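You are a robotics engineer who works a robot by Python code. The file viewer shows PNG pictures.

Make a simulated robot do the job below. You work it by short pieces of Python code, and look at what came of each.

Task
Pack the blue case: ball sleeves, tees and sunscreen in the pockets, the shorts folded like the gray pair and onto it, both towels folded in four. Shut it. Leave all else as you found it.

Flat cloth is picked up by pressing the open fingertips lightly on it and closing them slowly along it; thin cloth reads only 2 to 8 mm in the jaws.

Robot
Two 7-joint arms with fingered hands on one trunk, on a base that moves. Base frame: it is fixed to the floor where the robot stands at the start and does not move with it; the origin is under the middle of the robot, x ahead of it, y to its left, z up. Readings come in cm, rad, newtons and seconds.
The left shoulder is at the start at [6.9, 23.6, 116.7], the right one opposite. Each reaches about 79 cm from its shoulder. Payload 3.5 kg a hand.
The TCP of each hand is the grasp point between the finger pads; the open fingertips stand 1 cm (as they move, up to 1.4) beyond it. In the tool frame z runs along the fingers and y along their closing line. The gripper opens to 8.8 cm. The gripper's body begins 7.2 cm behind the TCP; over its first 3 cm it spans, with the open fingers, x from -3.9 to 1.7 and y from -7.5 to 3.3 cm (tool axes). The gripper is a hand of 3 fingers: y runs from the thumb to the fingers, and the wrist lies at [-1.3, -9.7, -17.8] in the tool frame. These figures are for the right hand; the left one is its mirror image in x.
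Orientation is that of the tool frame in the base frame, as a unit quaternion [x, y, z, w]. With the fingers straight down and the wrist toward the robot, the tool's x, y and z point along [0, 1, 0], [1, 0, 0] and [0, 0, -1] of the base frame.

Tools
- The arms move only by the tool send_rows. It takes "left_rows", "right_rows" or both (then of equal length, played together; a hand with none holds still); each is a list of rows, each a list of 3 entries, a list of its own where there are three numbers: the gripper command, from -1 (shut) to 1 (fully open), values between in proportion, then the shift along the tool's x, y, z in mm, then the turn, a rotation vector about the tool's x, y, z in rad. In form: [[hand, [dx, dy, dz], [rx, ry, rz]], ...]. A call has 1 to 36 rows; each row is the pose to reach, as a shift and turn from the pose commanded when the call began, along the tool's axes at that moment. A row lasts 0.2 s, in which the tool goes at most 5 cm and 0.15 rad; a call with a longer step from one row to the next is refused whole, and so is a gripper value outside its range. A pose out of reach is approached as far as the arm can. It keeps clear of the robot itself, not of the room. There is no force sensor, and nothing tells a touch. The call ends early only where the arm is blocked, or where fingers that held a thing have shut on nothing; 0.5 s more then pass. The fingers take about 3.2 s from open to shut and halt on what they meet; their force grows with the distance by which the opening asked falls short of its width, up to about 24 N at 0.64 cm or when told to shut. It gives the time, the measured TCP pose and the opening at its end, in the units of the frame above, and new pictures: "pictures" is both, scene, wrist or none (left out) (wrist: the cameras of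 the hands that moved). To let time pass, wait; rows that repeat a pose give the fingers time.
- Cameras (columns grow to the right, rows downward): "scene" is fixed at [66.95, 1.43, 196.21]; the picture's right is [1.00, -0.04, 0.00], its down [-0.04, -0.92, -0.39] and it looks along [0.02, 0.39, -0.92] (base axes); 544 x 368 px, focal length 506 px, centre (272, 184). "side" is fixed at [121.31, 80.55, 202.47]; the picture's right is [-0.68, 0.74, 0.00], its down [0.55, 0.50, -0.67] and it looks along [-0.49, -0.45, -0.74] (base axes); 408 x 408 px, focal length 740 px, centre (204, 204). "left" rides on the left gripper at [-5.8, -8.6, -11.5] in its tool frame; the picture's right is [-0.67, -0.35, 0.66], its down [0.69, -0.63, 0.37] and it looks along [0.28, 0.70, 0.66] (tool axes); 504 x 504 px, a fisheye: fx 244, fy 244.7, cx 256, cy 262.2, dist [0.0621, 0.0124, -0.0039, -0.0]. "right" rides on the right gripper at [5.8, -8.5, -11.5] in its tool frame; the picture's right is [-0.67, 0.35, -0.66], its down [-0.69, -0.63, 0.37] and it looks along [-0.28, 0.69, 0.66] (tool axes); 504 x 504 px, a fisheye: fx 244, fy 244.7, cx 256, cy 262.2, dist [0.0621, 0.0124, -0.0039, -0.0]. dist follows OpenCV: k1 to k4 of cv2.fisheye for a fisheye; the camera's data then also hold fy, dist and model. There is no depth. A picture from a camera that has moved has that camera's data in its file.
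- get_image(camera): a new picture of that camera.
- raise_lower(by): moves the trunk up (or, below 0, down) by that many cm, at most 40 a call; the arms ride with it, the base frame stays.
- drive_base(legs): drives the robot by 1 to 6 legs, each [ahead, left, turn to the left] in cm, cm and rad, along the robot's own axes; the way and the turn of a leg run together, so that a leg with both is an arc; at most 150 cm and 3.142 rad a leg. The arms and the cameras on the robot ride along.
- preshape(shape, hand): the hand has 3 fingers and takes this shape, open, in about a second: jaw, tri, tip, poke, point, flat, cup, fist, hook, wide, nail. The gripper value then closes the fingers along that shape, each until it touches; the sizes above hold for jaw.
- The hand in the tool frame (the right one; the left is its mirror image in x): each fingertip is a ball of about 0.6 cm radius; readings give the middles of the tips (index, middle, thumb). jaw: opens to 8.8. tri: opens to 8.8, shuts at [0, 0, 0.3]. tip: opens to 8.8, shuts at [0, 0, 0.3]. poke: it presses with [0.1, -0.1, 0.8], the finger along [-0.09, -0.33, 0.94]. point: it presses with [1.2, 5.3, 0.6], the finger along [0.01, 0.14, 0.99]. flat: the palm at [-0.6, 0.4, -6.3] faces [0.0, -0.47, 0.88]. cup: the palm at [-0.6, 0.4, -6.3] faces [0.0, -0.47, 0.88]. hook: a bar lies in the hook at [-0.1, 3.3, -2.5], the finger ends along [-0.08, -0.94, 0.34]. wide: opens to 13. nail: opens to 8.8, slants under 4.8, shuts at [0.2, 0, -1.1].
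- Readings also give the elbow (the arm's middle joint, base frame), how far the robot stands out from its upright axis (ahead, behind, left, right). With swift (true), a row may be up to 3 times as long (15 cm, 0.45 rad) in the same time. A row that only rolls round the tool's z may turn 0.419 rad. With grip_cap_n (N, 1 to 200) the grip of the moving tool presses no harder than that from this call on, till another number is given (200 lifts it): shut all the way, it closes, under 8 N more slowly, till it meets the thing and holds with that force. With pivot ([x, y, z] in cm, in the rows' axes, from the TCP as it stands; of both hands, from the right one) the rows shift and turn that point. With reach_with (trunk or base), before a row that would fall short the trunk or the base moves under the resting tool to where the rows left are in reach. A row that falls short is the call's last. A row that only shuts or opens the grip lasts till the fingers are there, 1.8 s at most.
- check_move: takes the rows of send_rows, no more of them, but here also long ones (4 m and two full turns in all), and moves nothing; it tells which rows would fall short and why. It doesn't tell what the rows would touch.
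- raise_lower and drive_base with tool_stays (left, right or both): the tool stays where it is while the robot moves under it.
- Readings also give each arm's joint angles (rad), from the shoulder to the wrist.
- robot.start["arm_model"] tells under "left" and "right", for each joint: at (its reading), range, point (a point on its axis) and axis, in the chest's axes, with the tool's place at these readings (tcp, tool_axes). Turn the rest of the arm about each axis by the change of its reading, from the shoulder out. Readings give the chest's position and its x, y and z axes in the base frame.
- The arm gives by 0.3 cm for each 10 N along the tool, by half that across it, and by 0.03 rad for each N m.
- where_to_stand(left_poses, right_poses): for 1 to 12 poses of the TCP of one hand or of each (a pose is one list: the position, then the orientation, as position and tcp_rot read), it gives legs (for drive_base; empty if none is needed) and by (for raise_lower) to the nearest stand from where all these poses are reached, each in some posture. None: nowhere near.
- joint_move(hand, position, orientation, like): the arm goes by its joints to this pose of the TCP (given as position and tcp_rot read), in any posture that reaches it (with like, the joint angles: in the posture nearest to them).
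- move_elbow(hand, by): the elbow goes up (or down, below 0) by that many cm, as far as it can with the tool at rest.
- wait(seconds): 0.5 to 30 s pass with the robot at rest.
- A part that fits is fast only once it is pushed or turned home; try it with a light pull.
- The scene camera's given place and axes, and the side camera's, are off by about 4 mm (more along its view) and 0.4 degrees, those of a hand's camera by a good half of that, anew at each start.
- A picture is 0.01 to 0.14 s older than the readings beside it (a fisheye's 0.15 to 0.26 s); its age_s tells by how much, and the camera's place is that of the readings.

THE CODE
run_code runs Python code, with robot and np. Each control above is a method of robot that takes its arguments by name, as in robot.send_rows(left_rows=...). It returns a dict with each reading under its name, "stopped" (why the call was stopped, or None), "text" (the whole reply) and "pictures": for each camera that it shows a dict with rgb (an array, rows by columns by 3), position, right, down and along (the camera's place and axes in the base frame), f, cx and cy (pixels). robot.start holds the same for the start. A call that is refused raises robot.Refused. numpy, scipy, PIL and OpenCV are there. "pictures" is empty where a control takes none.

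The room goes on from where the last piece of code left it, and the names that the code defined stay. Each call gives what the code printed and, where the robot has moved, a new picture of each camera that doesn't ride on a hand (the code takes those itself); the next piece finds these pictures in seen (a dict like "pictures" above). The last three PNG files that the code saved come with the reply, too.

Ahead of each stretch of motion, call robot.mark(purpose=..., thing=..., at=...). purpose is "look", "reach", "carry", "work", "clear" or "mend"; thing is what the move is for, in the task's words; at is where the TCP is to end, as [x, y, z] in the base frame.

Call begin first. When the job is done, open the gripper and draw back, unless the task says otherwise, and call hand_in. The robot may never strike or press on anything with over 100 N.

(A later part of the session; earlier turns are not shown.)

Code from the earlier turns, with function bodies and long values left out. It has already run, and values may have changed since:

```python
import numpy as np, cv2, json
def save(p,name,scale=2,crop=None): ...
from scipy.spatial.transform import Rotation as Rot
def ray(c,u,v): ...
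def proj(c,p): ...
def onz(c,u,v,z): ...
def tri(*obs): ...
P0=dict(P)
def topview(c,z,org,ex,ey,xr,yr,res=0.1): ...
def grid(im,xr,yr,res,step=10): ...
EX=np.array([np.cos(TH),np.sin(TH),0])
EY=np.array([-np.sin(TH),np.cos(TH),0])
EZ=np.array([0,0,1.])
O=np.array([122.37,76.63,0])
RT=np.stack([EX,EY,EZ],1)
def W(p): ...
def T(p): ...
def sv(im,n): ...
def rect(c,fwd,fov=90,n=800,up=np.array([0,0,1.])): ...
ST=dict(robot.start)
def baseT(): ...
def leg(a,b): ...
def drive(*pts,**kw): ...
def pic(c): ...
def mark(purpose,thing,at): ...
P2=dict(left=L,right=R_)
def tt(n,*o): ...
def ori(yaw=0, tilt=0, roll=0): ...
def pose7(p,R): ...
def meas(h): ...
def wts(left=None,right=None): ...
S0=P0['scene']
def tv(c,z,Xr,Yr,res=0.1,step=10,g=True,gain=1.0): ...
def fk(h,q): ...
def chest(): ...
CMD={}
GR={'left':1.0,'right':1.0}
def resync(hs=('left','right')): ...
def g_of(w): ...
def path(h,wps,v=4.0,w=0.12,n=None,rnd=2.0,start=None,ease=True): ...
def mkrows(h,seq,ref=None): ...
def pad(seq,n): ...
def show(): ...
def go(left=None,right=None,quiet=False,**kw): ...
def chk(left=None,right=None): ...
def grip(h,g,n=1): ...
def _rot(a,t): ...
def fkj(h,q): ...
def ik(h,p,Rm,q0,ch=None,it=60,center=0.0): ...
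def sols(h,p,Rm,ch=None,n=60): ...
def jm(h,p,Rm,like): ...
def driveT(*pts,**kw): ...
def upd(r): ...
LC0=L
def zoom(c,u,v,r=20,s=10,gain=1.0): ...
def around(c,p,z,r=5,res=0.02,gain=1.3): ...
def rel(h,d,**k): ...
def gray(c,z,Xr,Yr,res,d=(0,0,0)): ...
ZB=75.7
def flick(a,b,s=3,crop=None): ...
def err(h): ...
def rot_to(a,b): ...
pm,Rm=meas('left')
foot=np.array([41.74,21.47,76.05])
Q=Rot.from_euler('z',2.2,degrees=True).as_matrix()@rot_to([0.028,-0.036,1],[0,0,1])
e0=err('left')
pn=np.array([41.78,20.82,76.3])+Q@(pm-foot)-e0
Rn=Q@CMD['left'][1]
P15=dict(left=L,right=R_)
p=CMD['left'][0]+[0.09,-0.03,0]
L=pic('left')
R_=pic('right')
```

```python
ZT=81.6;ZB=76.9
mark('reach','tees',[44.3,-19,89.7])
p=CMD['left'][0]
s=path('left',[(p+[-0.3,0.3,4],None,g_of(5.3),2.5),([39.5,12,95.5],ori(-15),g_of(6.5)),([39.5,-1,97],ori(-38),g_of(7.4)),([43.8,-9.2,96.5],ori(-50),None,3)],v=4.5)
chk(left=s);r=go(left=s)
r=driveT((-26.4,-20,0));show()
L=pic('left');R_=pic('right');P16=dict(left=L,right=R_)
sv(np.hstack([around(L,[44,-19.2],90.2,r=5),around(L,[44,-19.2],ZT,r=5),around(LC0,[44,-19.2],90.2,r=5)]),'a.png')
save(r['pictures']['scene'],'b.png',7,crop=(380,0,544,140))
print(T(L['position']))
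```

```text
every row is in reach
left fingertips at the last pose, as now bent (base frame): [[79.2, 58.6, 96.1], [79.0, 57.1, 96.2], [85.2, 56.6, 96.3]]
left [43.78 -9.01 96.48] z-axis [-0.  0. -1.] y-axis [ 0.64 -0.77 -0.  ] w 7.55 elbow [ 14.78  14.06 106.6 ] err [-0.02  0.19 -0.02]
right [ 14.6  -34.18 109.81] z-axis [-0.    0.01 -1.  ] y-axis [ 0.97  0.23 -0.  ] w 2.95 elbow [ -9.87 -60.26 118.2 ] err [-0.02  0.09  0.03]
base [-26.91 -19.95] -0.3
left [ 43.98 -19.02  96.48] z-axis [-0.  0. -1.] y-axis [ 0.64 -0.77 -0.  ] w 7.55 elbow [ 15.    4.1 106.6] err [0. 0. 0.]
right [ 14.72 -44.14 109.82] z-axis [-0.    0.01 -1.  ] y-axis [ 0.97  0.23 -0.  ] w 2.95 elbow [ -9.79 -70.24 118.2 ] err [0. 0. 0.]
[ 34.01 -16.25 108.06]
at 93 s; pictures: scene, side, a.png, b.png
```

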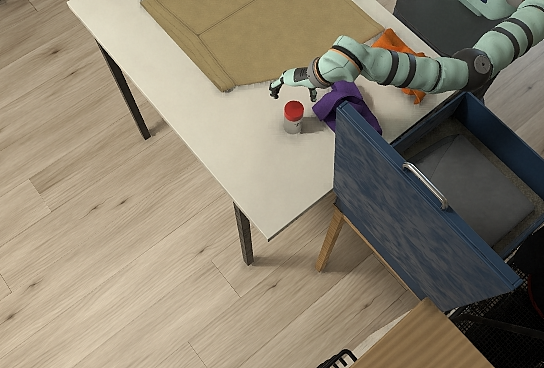

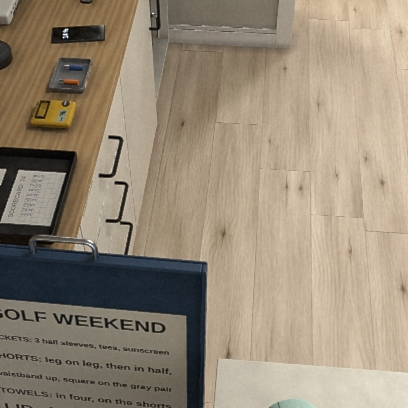

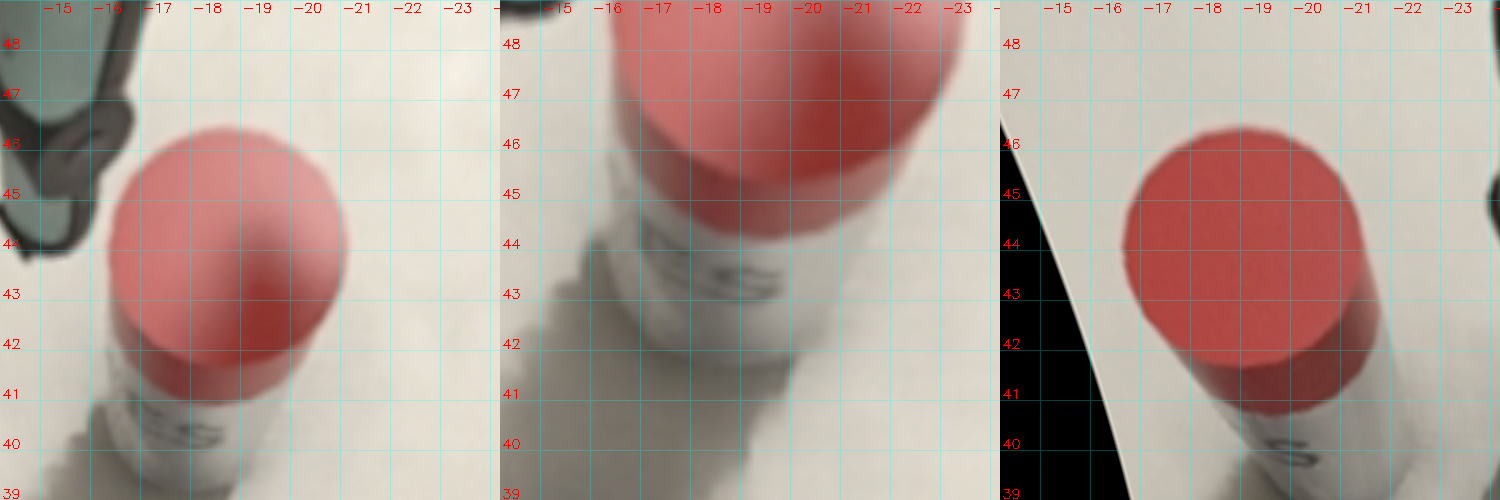

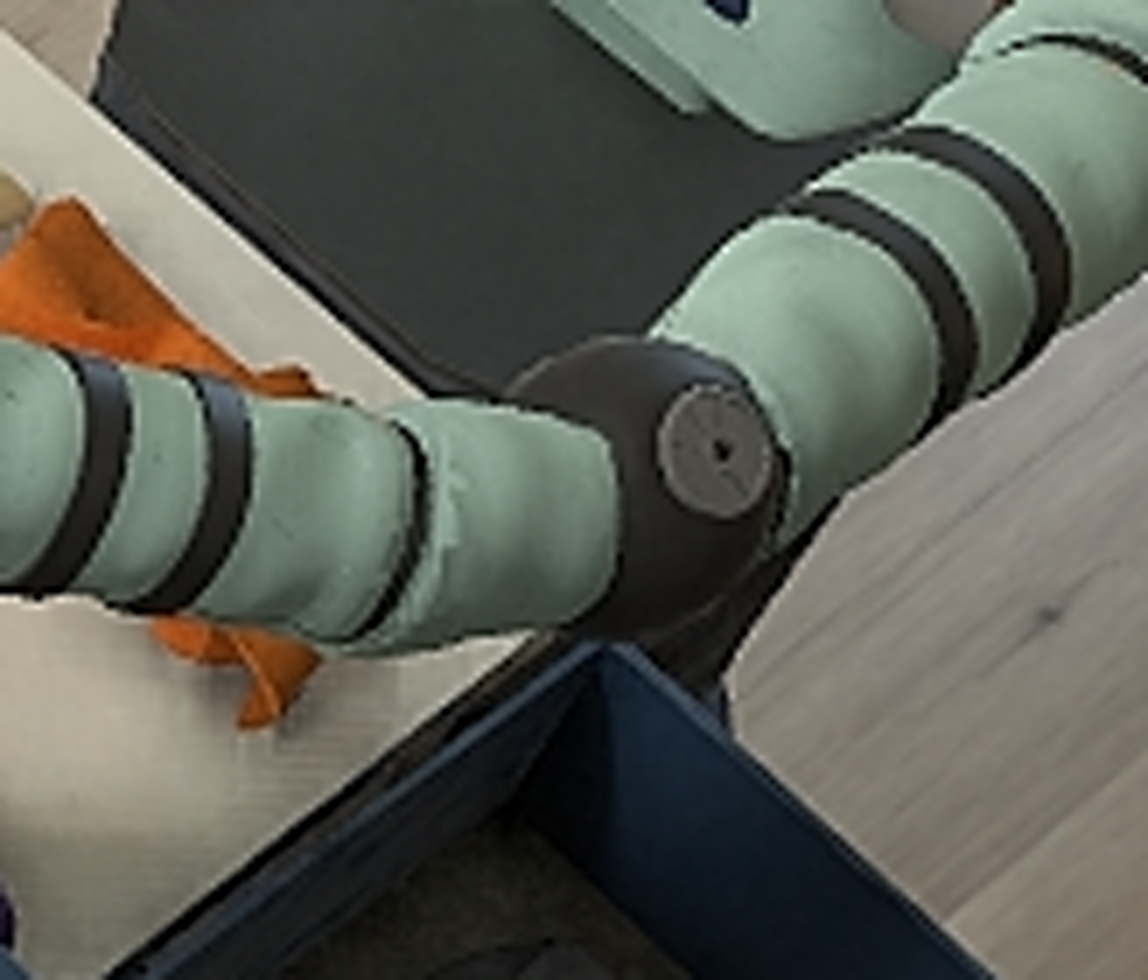

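```python
Rc=ori(-50);pc=np.array([44.07,-18.77,89.7])-0.15*Rc[:,0]+0.25*Rc[:,1]
r=go(left=path('left',[(pc+[0,0,3],Rc,g_of(7.3)),(pc,Rc,g_of(6.7),2.0)],v=2.5),quiet=True)
r=go(left=grip('left',-1,2),grip_cap_n=10)
print(ST['left_fingertips']);zgrip=meas('left')[0][2];LJ0=pic('left');LJ0p=meas('left')[0]
mark('carry','tees',[41.6,13.2,82.7])
p0=CMD['left'][0]
s=path('left',[(p0+[0,0,5],None,None,2.5),([41.5,-10,97],),([40.8,6,97],),([41.6,13.0,94],None,None,3),([41.6,13.0,86.8],None,None,2.5)],v=4)
chk(left=s);r=go(left=s)
L=pic('left');R_=pic('right');P17=dict(left=L,right=R_)
zt=meas('left')[0];dz=zgrip-ZT;print(dz,T(L['position']))
sv(np.hstack([around(L,[41,12],zt[2]-dz,r=8,gain=1.8),around(L,[41,12],ZB,r=8,gain=1.8)]),'a.png')
sv(np.hstack([zoom(R_,130,95,50,8,1.5),zoom(L,300,325,100,4,1.4)]),'b.png')
```

```text
left [ 44.11 -19.06  89.69] z-axis [-0.  0. -1.] y-axis [ 0.64 -0.77 -0.  ] w 4.14 elbow [ 14.9   4.8 102.6] err [-0.   -0.   -0.01]
right [ 14.73 -44.19 109.8 ] z-axis [-0.    0.01 -1.  ] y-axis [ 0.97  0.23 -0.  ] w 2.95 elbow [ -9.79 -70.24 118.2 ] err [ 0.01 -0.05 -0.02]
[[-0.53, 2.65, 0.3], [0.85, 2.34, 0.33], [-0.02, -2.73, 0.21]]
every row is in reach
left fingertips at the last pose, as now bent (base frame): [[94.5, 42.3, 86.4], [94.5, 40.9, 86.4], [99.8, 40.6, 86.5]]
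left [41.53 13.08 86.74] z-axis [ 0.  0. -1.] y-axis [ 0.64 -0.77  0.  ] w 4.05 elbow [ 7.52 22.7  99.6 ] err [-0.07  0.08 -0.06]
right [ 14.72 -44.07 109.84] z-axis [-0.    0.01 -1.  ] y-axis [ 0.97  0.23 -0.  ] w 2.93 elbow [ -9.79 -70.24 118.2 ] err [0.   0.07 0.02]
8.090000000000003 [31.5  15.85 98.25]
at 100 s; pictures: scene, side, a.png, b.png
```

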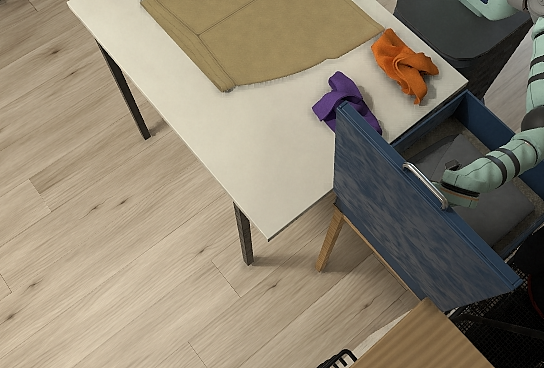

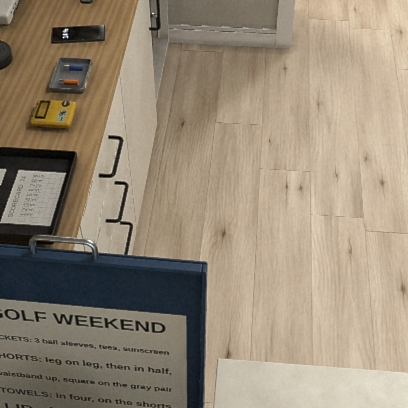

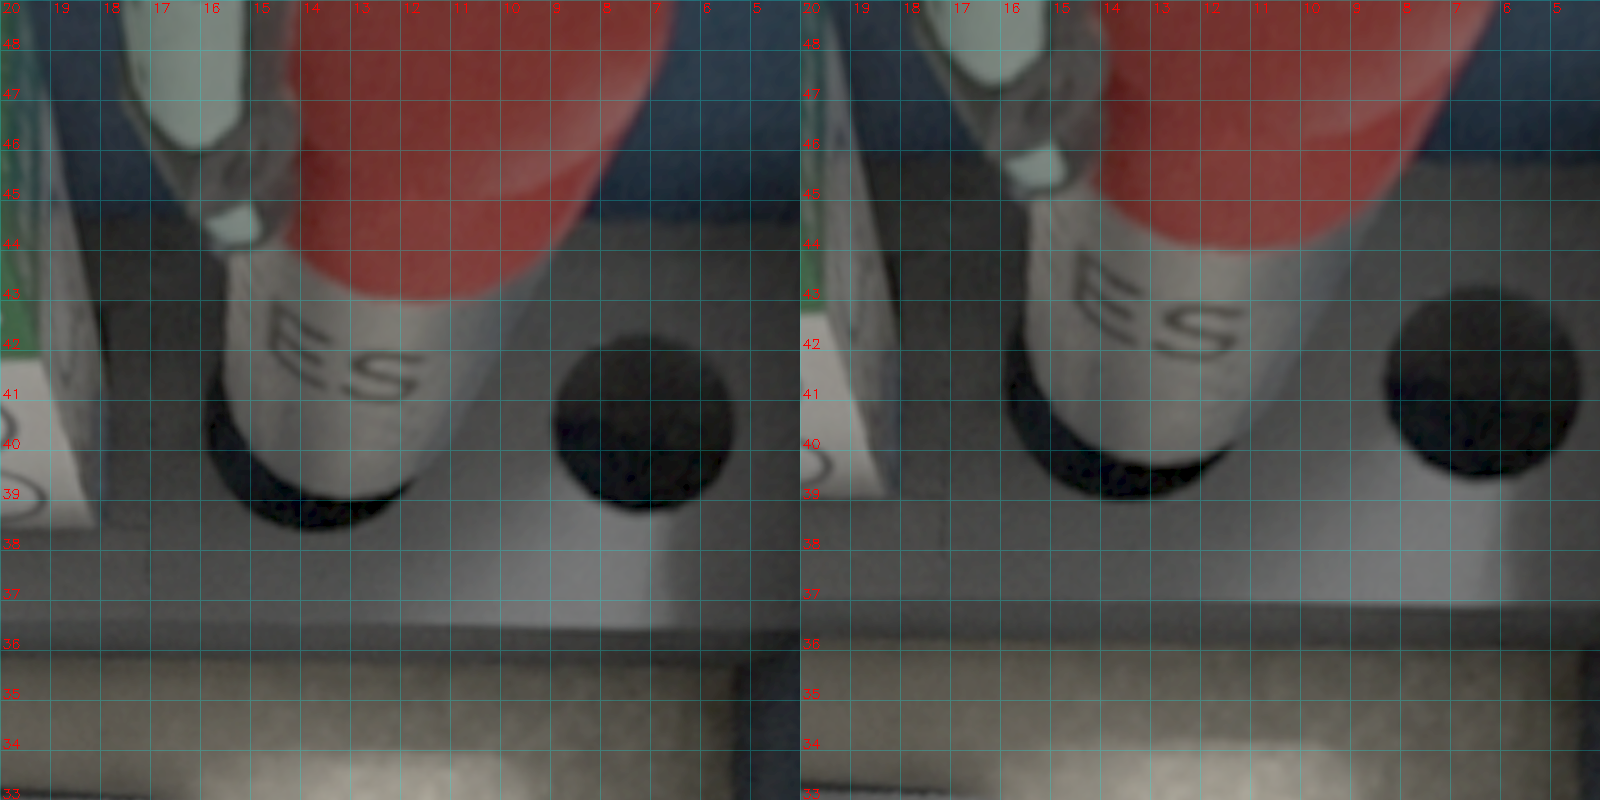

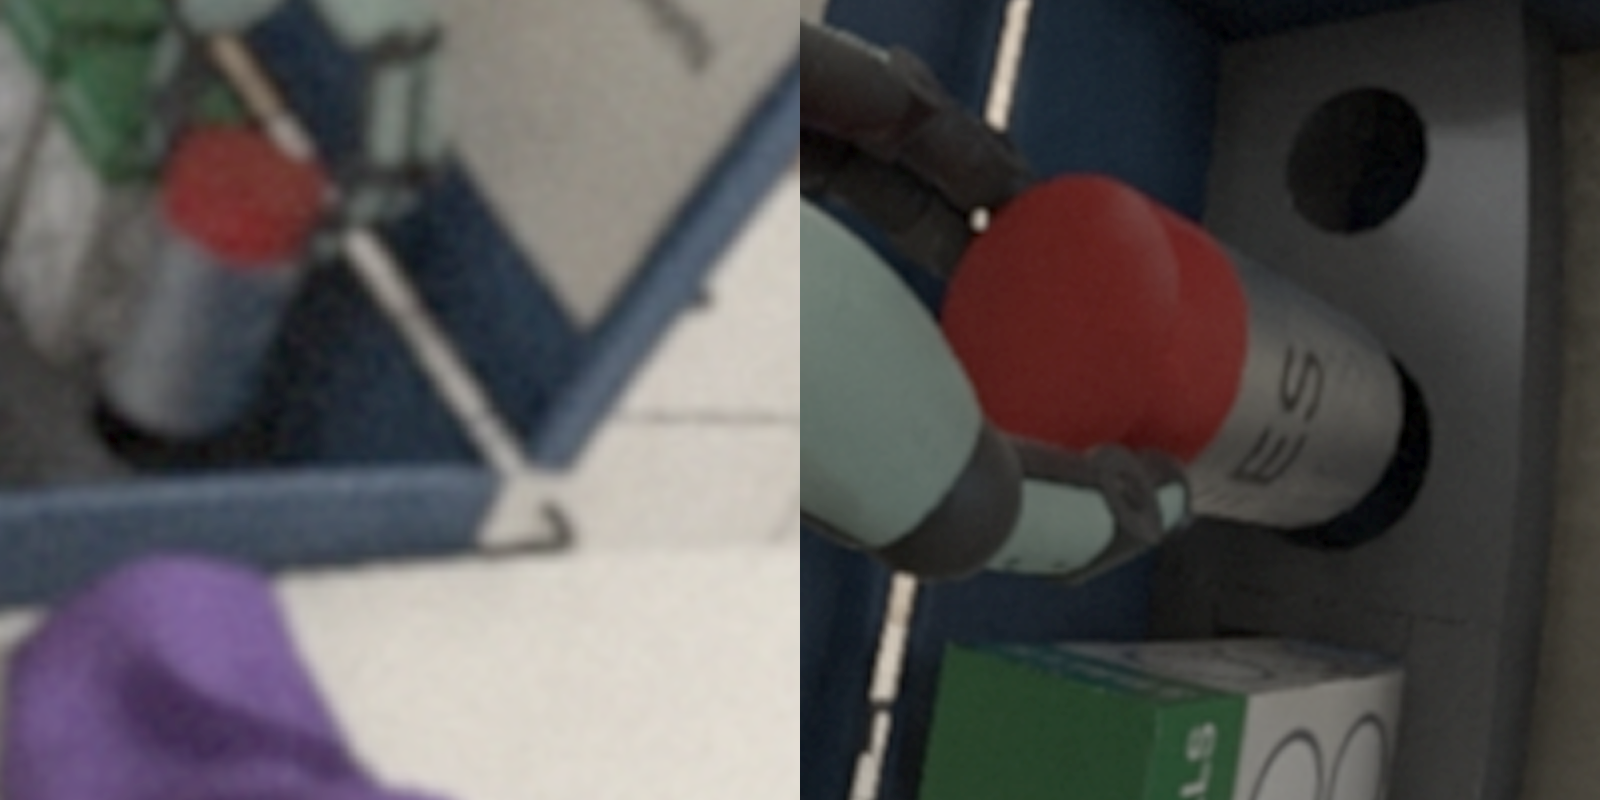

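```python
p=CMD['left'][0]+[0.08,0.22,-1.35]
r=go(left=path('left',[(p,)],v=0.7))
L=pic('left');R_=pic('right');P18=dict(left=L,right=R_)
zt=meas('left')[0];print(zt[2]-dz,T(L['position']))
sv(np.hstack([around(L,[41,13],ZB,r=4,res=0.01,gain=2),zoom(R_,125,95,25,16,1.7)]),'a.png')
```

```text
left [41.69 13.1  85.42] z-axis [ 0.  0. -1.] y-axis [ 0.64 -0.77  0.  ] w 4.05 elbow [ 7.62 22.5  99.  ] err [ 0.01 -0.12 -0.03]
right [ 14.73 -44.07 109.83] z-axis [-0.    0.01 -1.  ] y-axis [ 0.97  0.23 -0.  ] w 2.93 elbow [ -9.79 -70.24 118.2 ] err [0.01 0.07 0.01]
77.33 [31.66 15.86 96.94]
at 101 s; pictures: scene, side, a.png
```

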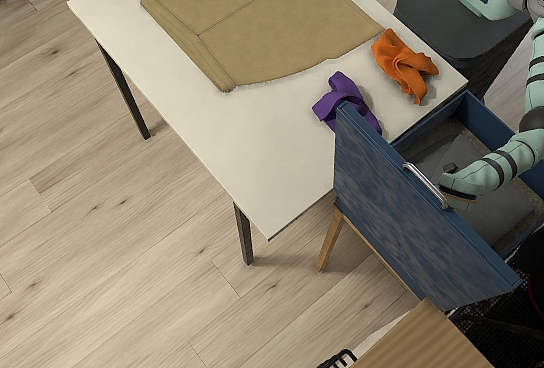

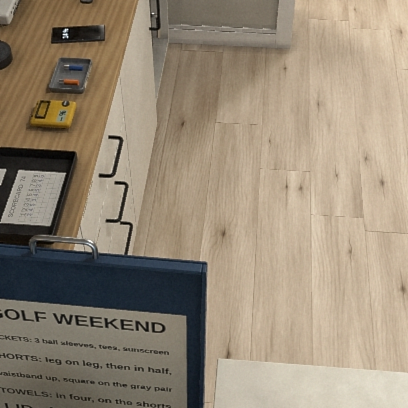

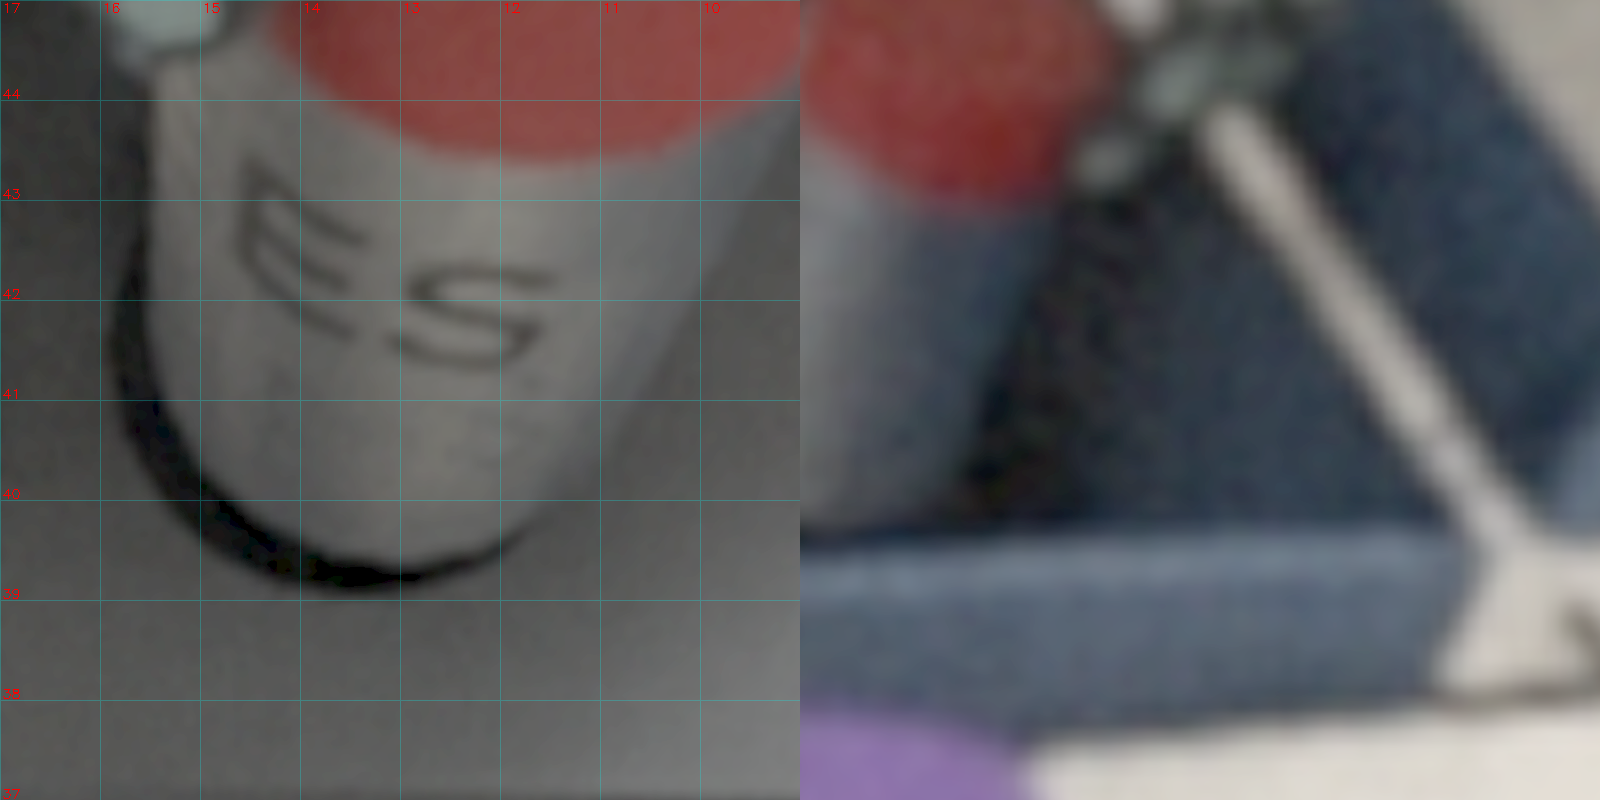

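```python
p=CMD['left'][0]+[0.0,0.2,0];g=GR['left'];Rk=CMD['left'][1]
r=go(left=[(g,p,Rk),(g,p+[0,0,-0.15],Rk),(g,p+[0,0,-0.55],Rk),(g,p+[0,0,-1.1],Rk)])
L=pic('left');P19=dict(left=L)
sv(np.hstack([around(L,[41,13],ZB,r=4,res=0.01,gain=2),zoom(L,320,325,50,8,1.4)]),'a.png')
sv(np.hstack([zoom(P18['left'],320,325,50,8,1.4)]),'b.png')
```

```text
left [41.67 13.37 84.34] z-axis [ 0.  0. -1.] y-axis [ 0.64 -0.77  0.  ] w 4.03 elbow [ 7.48 22.48 98.5 ] err [-0.01 -0.05 -0.01]
right [ 14.74 -44.07 109.83] z-axis [-0.    0.01 -1.  ] y-axis [ 0.97  0.23 -0.  ] w 2.93 elbow [ -9.79 -70.24 118.2 ] err [0.02 0.07 0.01]
at 103 s; pictures: scene, side, a.png, b.png
```

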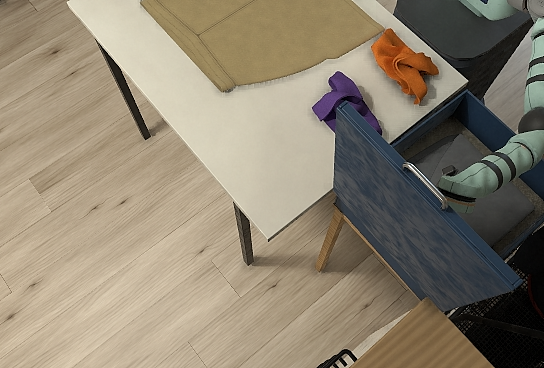

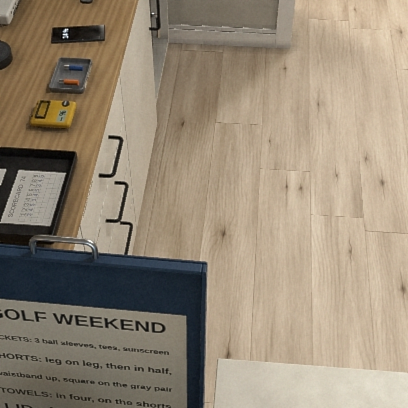

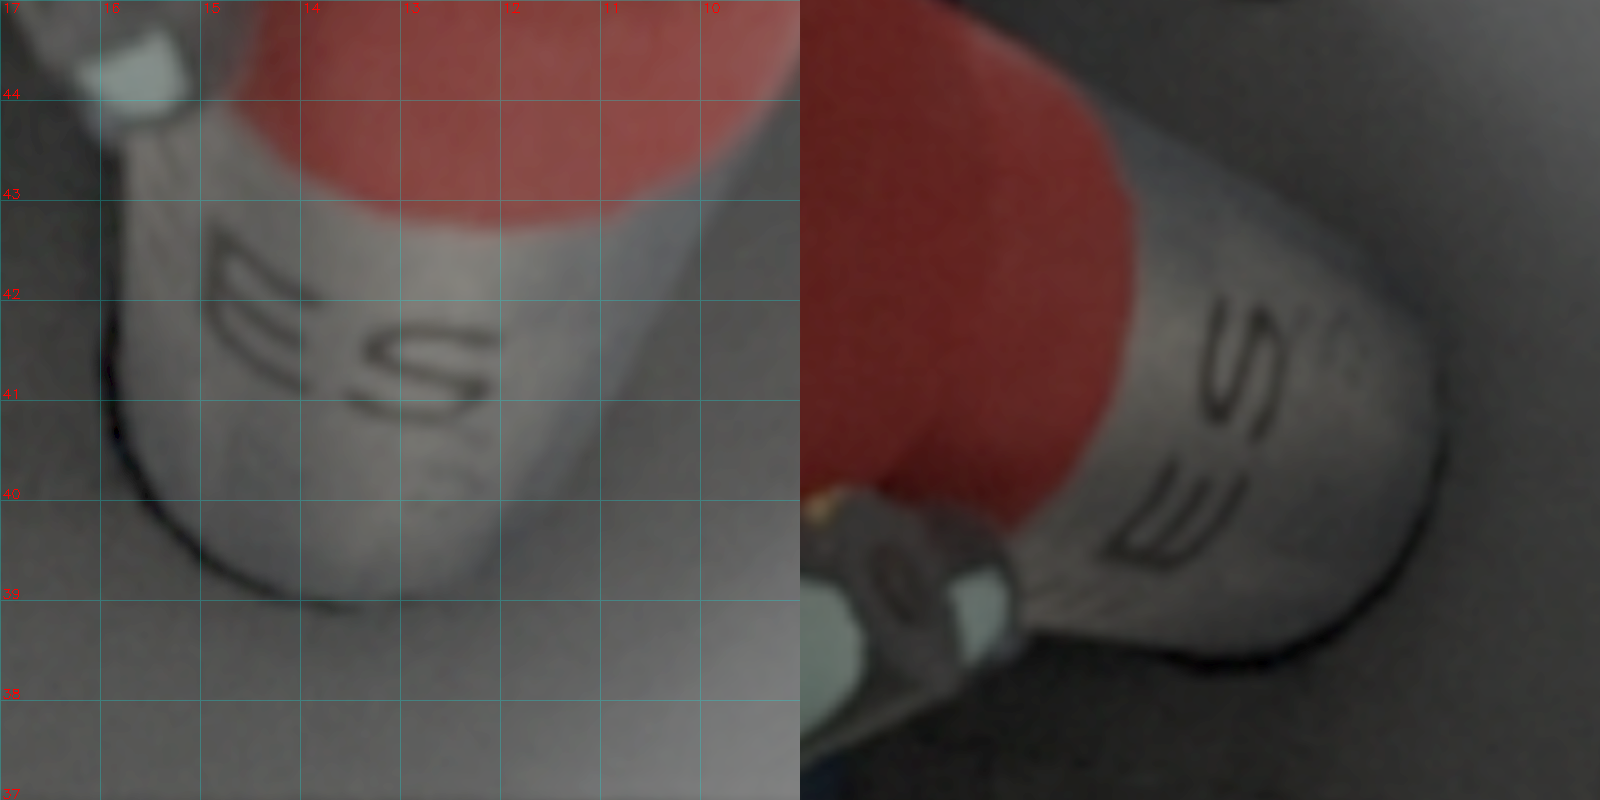

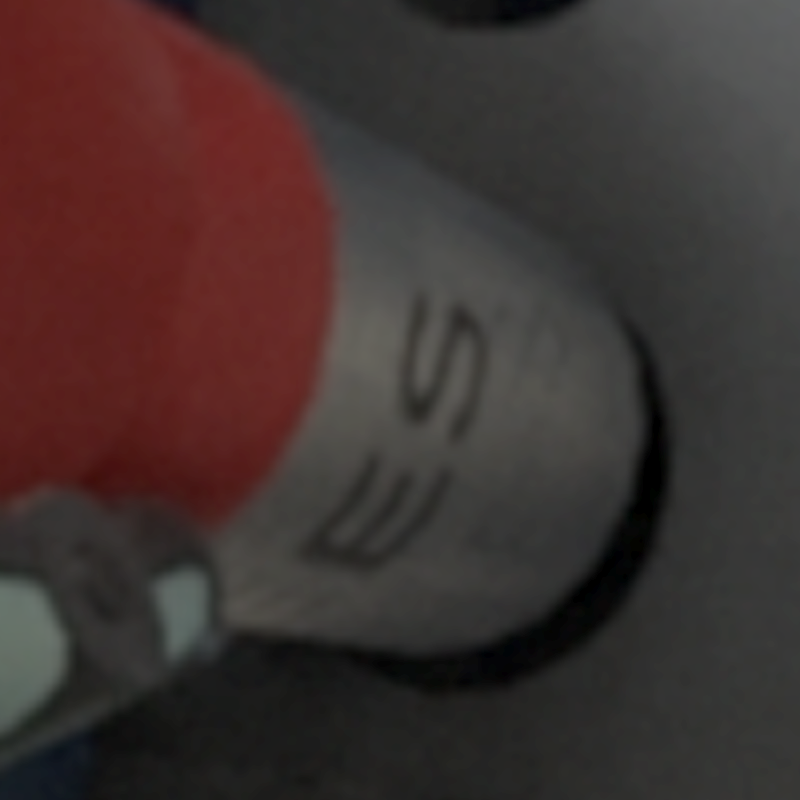

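```python
r=go(left=rel('left',[0.03,0,-1.7],v=0.9),quiet=True);print(err('left'))
mark('clear','tees',[41,13,92])
r=go(left=grip('left',g_of(5.2),2));print(ST['left_width'],ST['left_fingertips'])
L=pic('left');R_=pic('right')
sv(np.hstack([zoom(R_,130,95,50,8,1.5),zoom(L,300,325,100,4,1.4)]),'b.png')
# elevation views on the plane Y=const
def elev(c,Y,Xr,Zr,res=0.2,gain=1.8):
    xs=np.arange(Xr[0],Xr[1],res);zs=np.arange(Zr[1],Zr[0],-res);X,Z=np.meshgrid(xs,zs)
    uv=proj(c,O+X[...,None]*EX+Y*EY+Z[...,None]*EZ).astype(np.float32)-0.5
    im=cv2.remap(c['rgb'],uv[...,0],uv[...,1],cv2.INTER_CUBIC);im=(255*(im/255.)**(1/gain)).astype(np.uint8)
    for x in range(int(np.ceil(Xr[0]/10))*10,int(Xr[1]),10):
        u=int((x-Xr[0])/res);cv2.line(im,(u,0),(u,8),(0,255,255),1);cv2.putText(im,str(x),(u+2,20),0,0.4,(255,0,0),1)
    for z in range(int(np.ceil(Zr[0]/10))*10,int(Zr[1]),10):
        v=int((Zr[1]-z)/res);cv2.line(im,(0,v),(8,v),(0,255,255),1);cv2.putText(im,str(z),(10,v),0,0.4,(255,0,0),1)
    return im
a=rect(P0['left'],W([0,55,110])-P0['left']['position'],50,600);b=rect(P0['right'],W([0,55,110])-P0['right']['position'],50,600)
c=rect(P2['left'],W([0,55,90])-P2['left']['position'],70,600)
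sv((255*(np.hstack([a['rgb'],b['rgb'],c['rgb']])/255.)**0.6).astype(np.uint8),'a.png');BA_,BB_,BC_=a,b,c
```

```text
[-0.03 -0.06 -0.04]
left [41.68 13.36 82.62] z-axis [ 0.  0. -1.] y-axis [ 0.64 -0.77  0.  ] w 5.21 elbow [ 7.44 22.26 97.7 ] err [-0.03 -0.06 -0.03]
right [ 14.72 -44.08 109.83] z-axis [-0.    0.01 -1.  ] y-axis [ 0.97  0.23 -0.  ] w 2.9 elbow [ -9.79 -70.24 118.2 ] err [-0.    0.06  0.01]
5.21 [[-0.49, 3.19, 0.41], [0.97, 3.09, 0.23], [0.03, -3.33, 0.28]]
at 105 s; pictures: scene, side, b.png, a.png
```

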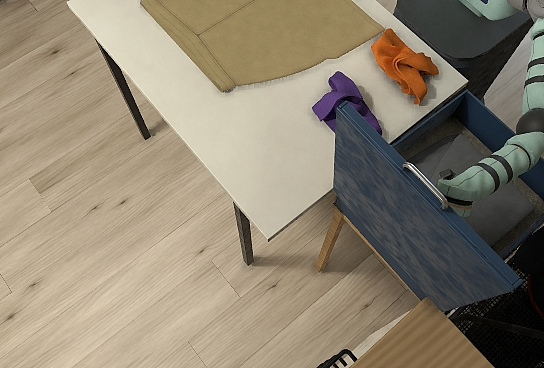

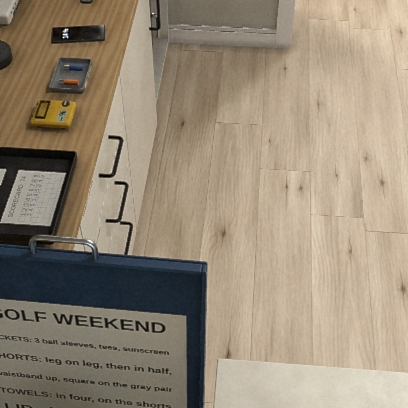

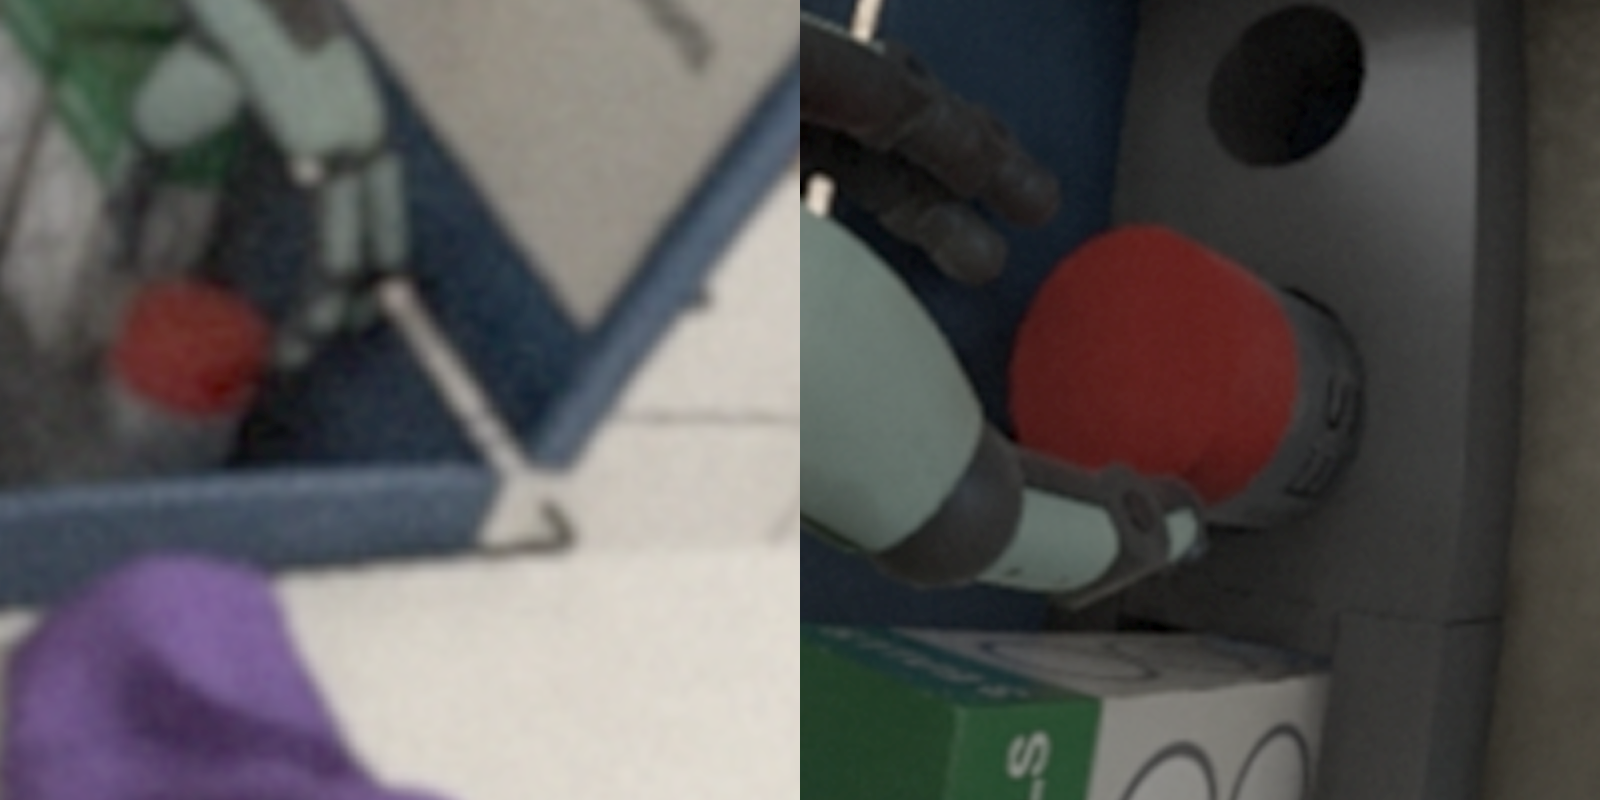

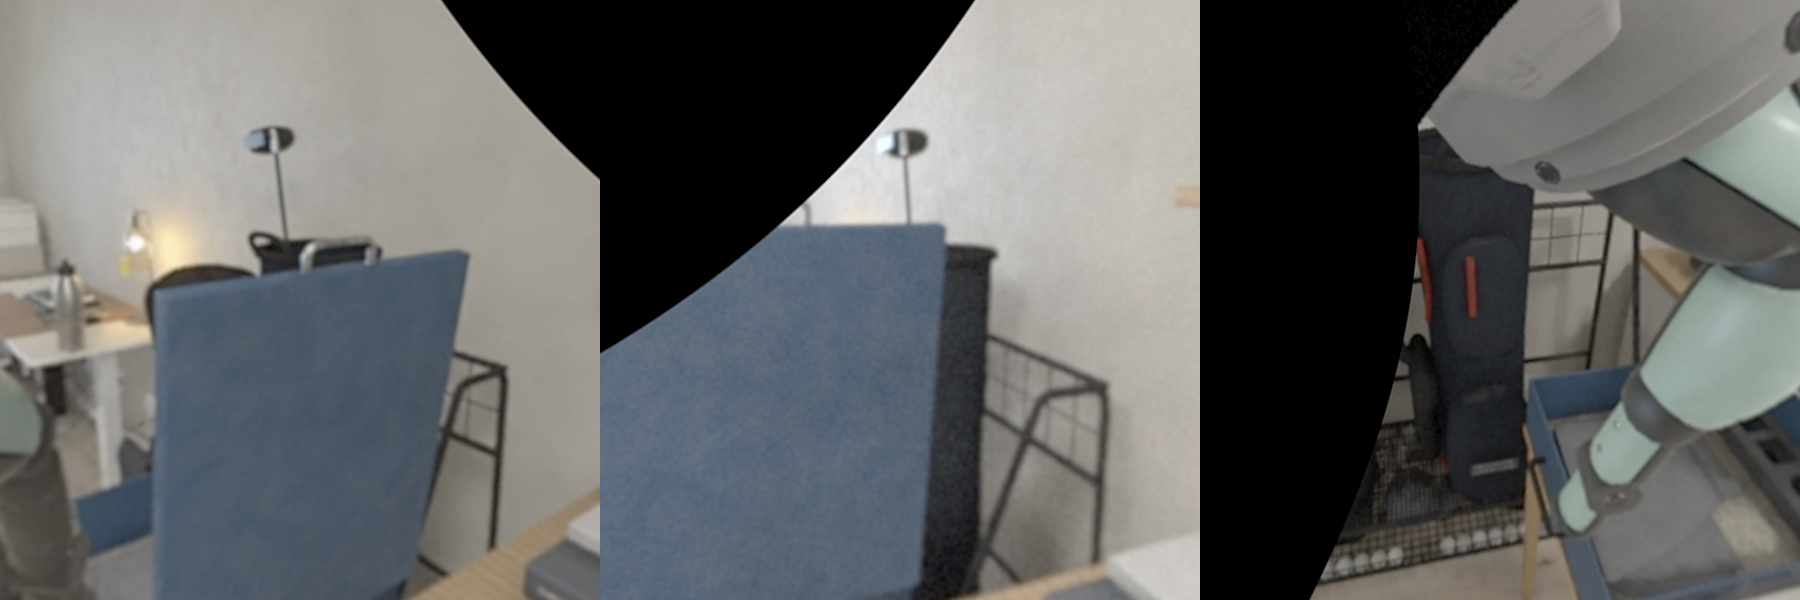

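```python
tt('bag1 rim right',(BA_,381,251),(BB_,397,253))
tt('zip top',(BC_,270,258),(S0,1587/3,868/3))
tt('zip bot',(BC_,273,316),(S0,1630/3,950/3))
for Y in (45,50,55,60):
    for nm,c,u,v in(('bag1 left',BA_,262,262),('bag2 left',BA_,147,295),('bag2 top',BA_,200,268),('C rim',BC_,250,165)):
        o,d=ray(c,u,v);o=T(o);d=RT.T@d;print(Y,nm,o+d*(Y-o[1])/d[1],end=' | ')
    print()
def shifted(dx,dy,dh=0):
    cp,cR=chest();b=baseT();Q=Rot.from_euler('z',dh,degrees=True).as_matrix();b3=np.array([b[0],b[1],0])
    return b3+Q@(cp-b3)+[dx,dy,0],Q@cR
ch=shifted(0,20)
for p,yw in(([41.5,6.5,83.5],30),([41.5,6.5,96],30),([41.5,6.5,83.5],40)):
    q,e,pts=ik('right',p,ori(yw),ST['right_joint angles'],ch,center=0.1);print(q,round(e,2),pts[3])
for p,yw in(([30,26,100],-15),([38,28,100],-20),([30,22,100],0)):
    q,e,pts=ik('left',p,ori(yw),ST['left_joint angles'],ch);print(q,round(e,2),pts[3])
```

```text
bag1 rim right [  1.69  75.13 118.24] [0.19, 0.19]
zip top [11.66 54.21 86.89] [20.65, 20.65]
zip bot [ 8.91 64.56 66.45] [16.59, 16.59]
45 bag1 left [  1.72  45.   118.85] | 45 bag2 left [-50.28  45.   103.33] | 45 bag2 top [-22.   45.  114.3] | 45 C rim [ -9.03  45.   120.7 ] | 
50 bag1 left [ -5.77  50.   117.3 ] | 50 bag2 left [-61.8   50.   100.57] | 50 bag2 top [-31.33  50.   112.4 ] | 50 C rim [ -8.67  50.   119.2 ] | 
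55 bag1 left [-13.25  55.   115.75] | 55 bag2 left [-73.33  55.    97.82] | 55 bag2 top [-40.66  55.   110.49] | 55 C rim [ -8.3  55.  117.7] | 
60 bag1 left [-20.74  60.   114.2 ] | 60 bag2 left [-84.85  60.    95.07] | 60 bag2 top [-49.99  60.   108.59] | 60 C rim [ -7.94  60.   116.2 ] | 
[ 1.93  0.38 -1.69  0.96 -1.83  0.85 -2.77] 0.01 [ 14.63 -19.86 107.88]
[ 2.12  0.44 -1.62  0.93 -1.71  1.07 -2.97] 0.01 [ 13.57 -19.91 114.31]
[ 1.97  0.4  -1.8   0.98 -1.58  0.71 -2.97] 0.67 [ 14.58 -20.26 108.99]
[ 1.39  1.41 -0.67  1.9   1.88 -1.62  1.08] 0.01 [  1.57  48.61 108.14]
[ 1.47  1.22 -0.69  1.49  1.87 -1.61  0.72] 0.0 [  6.03  45.12 106.67]
[ 1.56  1.29 -0.82  1.96  1.82 -1.84  1.59] 0.0 [  4.92  45.91 109.05]
at 105 s; pictures: none, as the robot has not moved
```

```python
b=baseT()
def at_stand(x,y,h): 
    b=baseT();return shifted(x-b[0],y-b[1],h-np.degrees(b[2]))
for st in((-28,-6,5),(-29,-8,10),(-28,-4,5)):
    ch=at_stand(*st);print(st)
    for p,yw in(([41.5,6.5,83.5],22),([41.5,6.5,96],22)):
        q,e,pts=ik('right',p,ori(yw),ST['right_joint angles'],ch,center=0.1);print(' R',q,round(e,2),pts[3])
    for p,yw in(([36,26,100],-10),([38,24,100],-5)):
        q,e,pts=ik('left',p,ori(yw),ST['left_joint angles'],ch);print(' L',q,round(e,2),pts[3])
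```

```text
(-28, -6, 5)
 R [ 1.93  0.29 -1.69  0.82 -1.95  0.96 -2.59] 0.01 [ 14.63 -19.62 107.1 ]
 R [ 2.12  0.35 -1.62  0.78 -1.84  1.17 -2.8 ] 0.01 [ 13.7  -19.6  113.54]
 L [ 1.53  1.14 -0.75  1.44  1.79 -1.62  0.83] 0.0 [  2.58  40.17 106.9 ]
 L [ 1.6   1.06 -0.8   1.37  1.72 -1.65  0.95] 0.0 [  4.57  38.05 107.2 ]
(-29, -8, 10)
 R [ 1.92  0.38 -1.7   0.85 -1.98  0.97 -2.55] 0.0 [ 15.46 -20.24 107.35]
 R [ 2.11  0.43 -1.64  0.82 -1.87  1.18 -2.76] 0.01 [ 14.5  -20.3  113.75]
 L [ 1.62  0.98 -0.78  1.24  1.76 -1.6   0.7 ] 0.01 [  1.31  36.93 106.92]
 L [ 1.68  0.89 -0.82  1.16  1.69 -1.61  0.8 ] 0.0 [  3.07  34.66 107.41]
(-28, -4, 5)
 R [ 1.93  0.37 -1.7   0.92 -1.97  0.95 -2.55] 0.0 [ 15.16 -19.87 107.79]
 R [ 2.12  0.43 -1.63  0.89 -1.86  1.16 -2.76] 0.01 [ 14.14 -19.98 114.17]
 L [ 1.55  1.12 -0.77  1.46  1.78 -1.63  0.89] 0.0 [  3.23  41.53 106.97]
 L [ 1.62  1.03 -0.82  1.39  1.71 -1.66  1.  ] 0.0 [  5.19  39.29 107.29]
at 105 s; pictures: none, as the robot has not moved
```

```python
def pre(p,Rm,st):
    # where a tool must be now so that it rides to (p,Rm) when the base goes to st
    b=baseT();Q=Rot.from_euler('z',b[2]-np.radians(st[2])).as_matrix()
    return np.array([b[0],b[1],0])+Q@(np.array(p,float)-[st[0],st[1],0]),Q@Rm
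st=(-29,-7,9)
pl,Rl=pre([34,25,100],ori(-20),st);pr,Rr=pre([39.5,4.5,97],ori(24),st);print(pl,pr)
mark('carry','sunscreen',[41.5,6.5,83.5])
p=CMD['left'][0]
sl=path('left',[(p+[0,0,6],None,g_of(5.4),2.5),([40.5,9,96],ori(-42),g_of(6)),(pl,Rl,g_of(7))],v=3.5)
sr=path('right',[(pr,Rr)],v=4)
chk(left=sl,right=sr)
r=go(left=sl,right=sr)
r=driveT(st);show()
L=pic('left');R_=pic('right');P20=dict(left=L,right=R_)
zt=meas('right')[0];dzs=91.18-ZT
sv(np.hstack([around(R_,[41,7],zt[2]-dzs,r=8,gain=1.8),around(R_,[41,7],ZB,r=8,gain=1.8)]),'a.png')
save(L,'b.png',2);print(ST['right_joint angles'],T(R_['position']))
```

```text
[ 40.43   1.51 100.  ] [ 42.55 -19.61  97.  ]
every row is in reach
left fingertips at the last pose, as now bent (base frame): [[87.8, 51.1, 99.5], [88.1, 49.7, 99.6], [94.3, 51.5, 99.6]]
right fingertips at the last pose, as now bent (base frame): [[75.9, 64.7, 96.8], [75.0, 65.7, 96.8], [78.2, 68.4, 96.9]]
left [ 40.38   1.49 100.  ] z-axis [ 0.   -0.01 -1.  ] y-axis [ 0.87 -0.49  0.01] w 7.08 elbow [  9.38  21.17 106.8 ] err [-0.05 -0.02  0.  ]
right [ 42.53 -19.52  97.11] z-axis [ 0. -0. -1.] y-axis [0.97 0.25 0.  ] w 2.93 elbow [ 13.52 -44.5  114.3 ] err [-0.02  0.09  0.11]
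base [-28.8   -6.58] 9.4
left [33.85 25.16 99.96] z-axis [ 0. -0. -1.] y-axis [ 0.94 -0.34  0.  ] w 7.08 elbow [  0.02  39.44 106.8 ] err [0. 0. 0.]
right [39.44  4.82 97.1 ] z-axis [ 0. -0. -1.] y-axis [0.91 0.41 0.  ] w 2.93 elbow [ 14.93 -24.6  114.3 ] err [0. 0. 0.]
[2.063, 0.588, -1.487, 1.1, -2.058, 1.274, -2.71] [ 29.29   6.7  108.59]
at 110 s; pictures: scene, side, a.png, b.png
```

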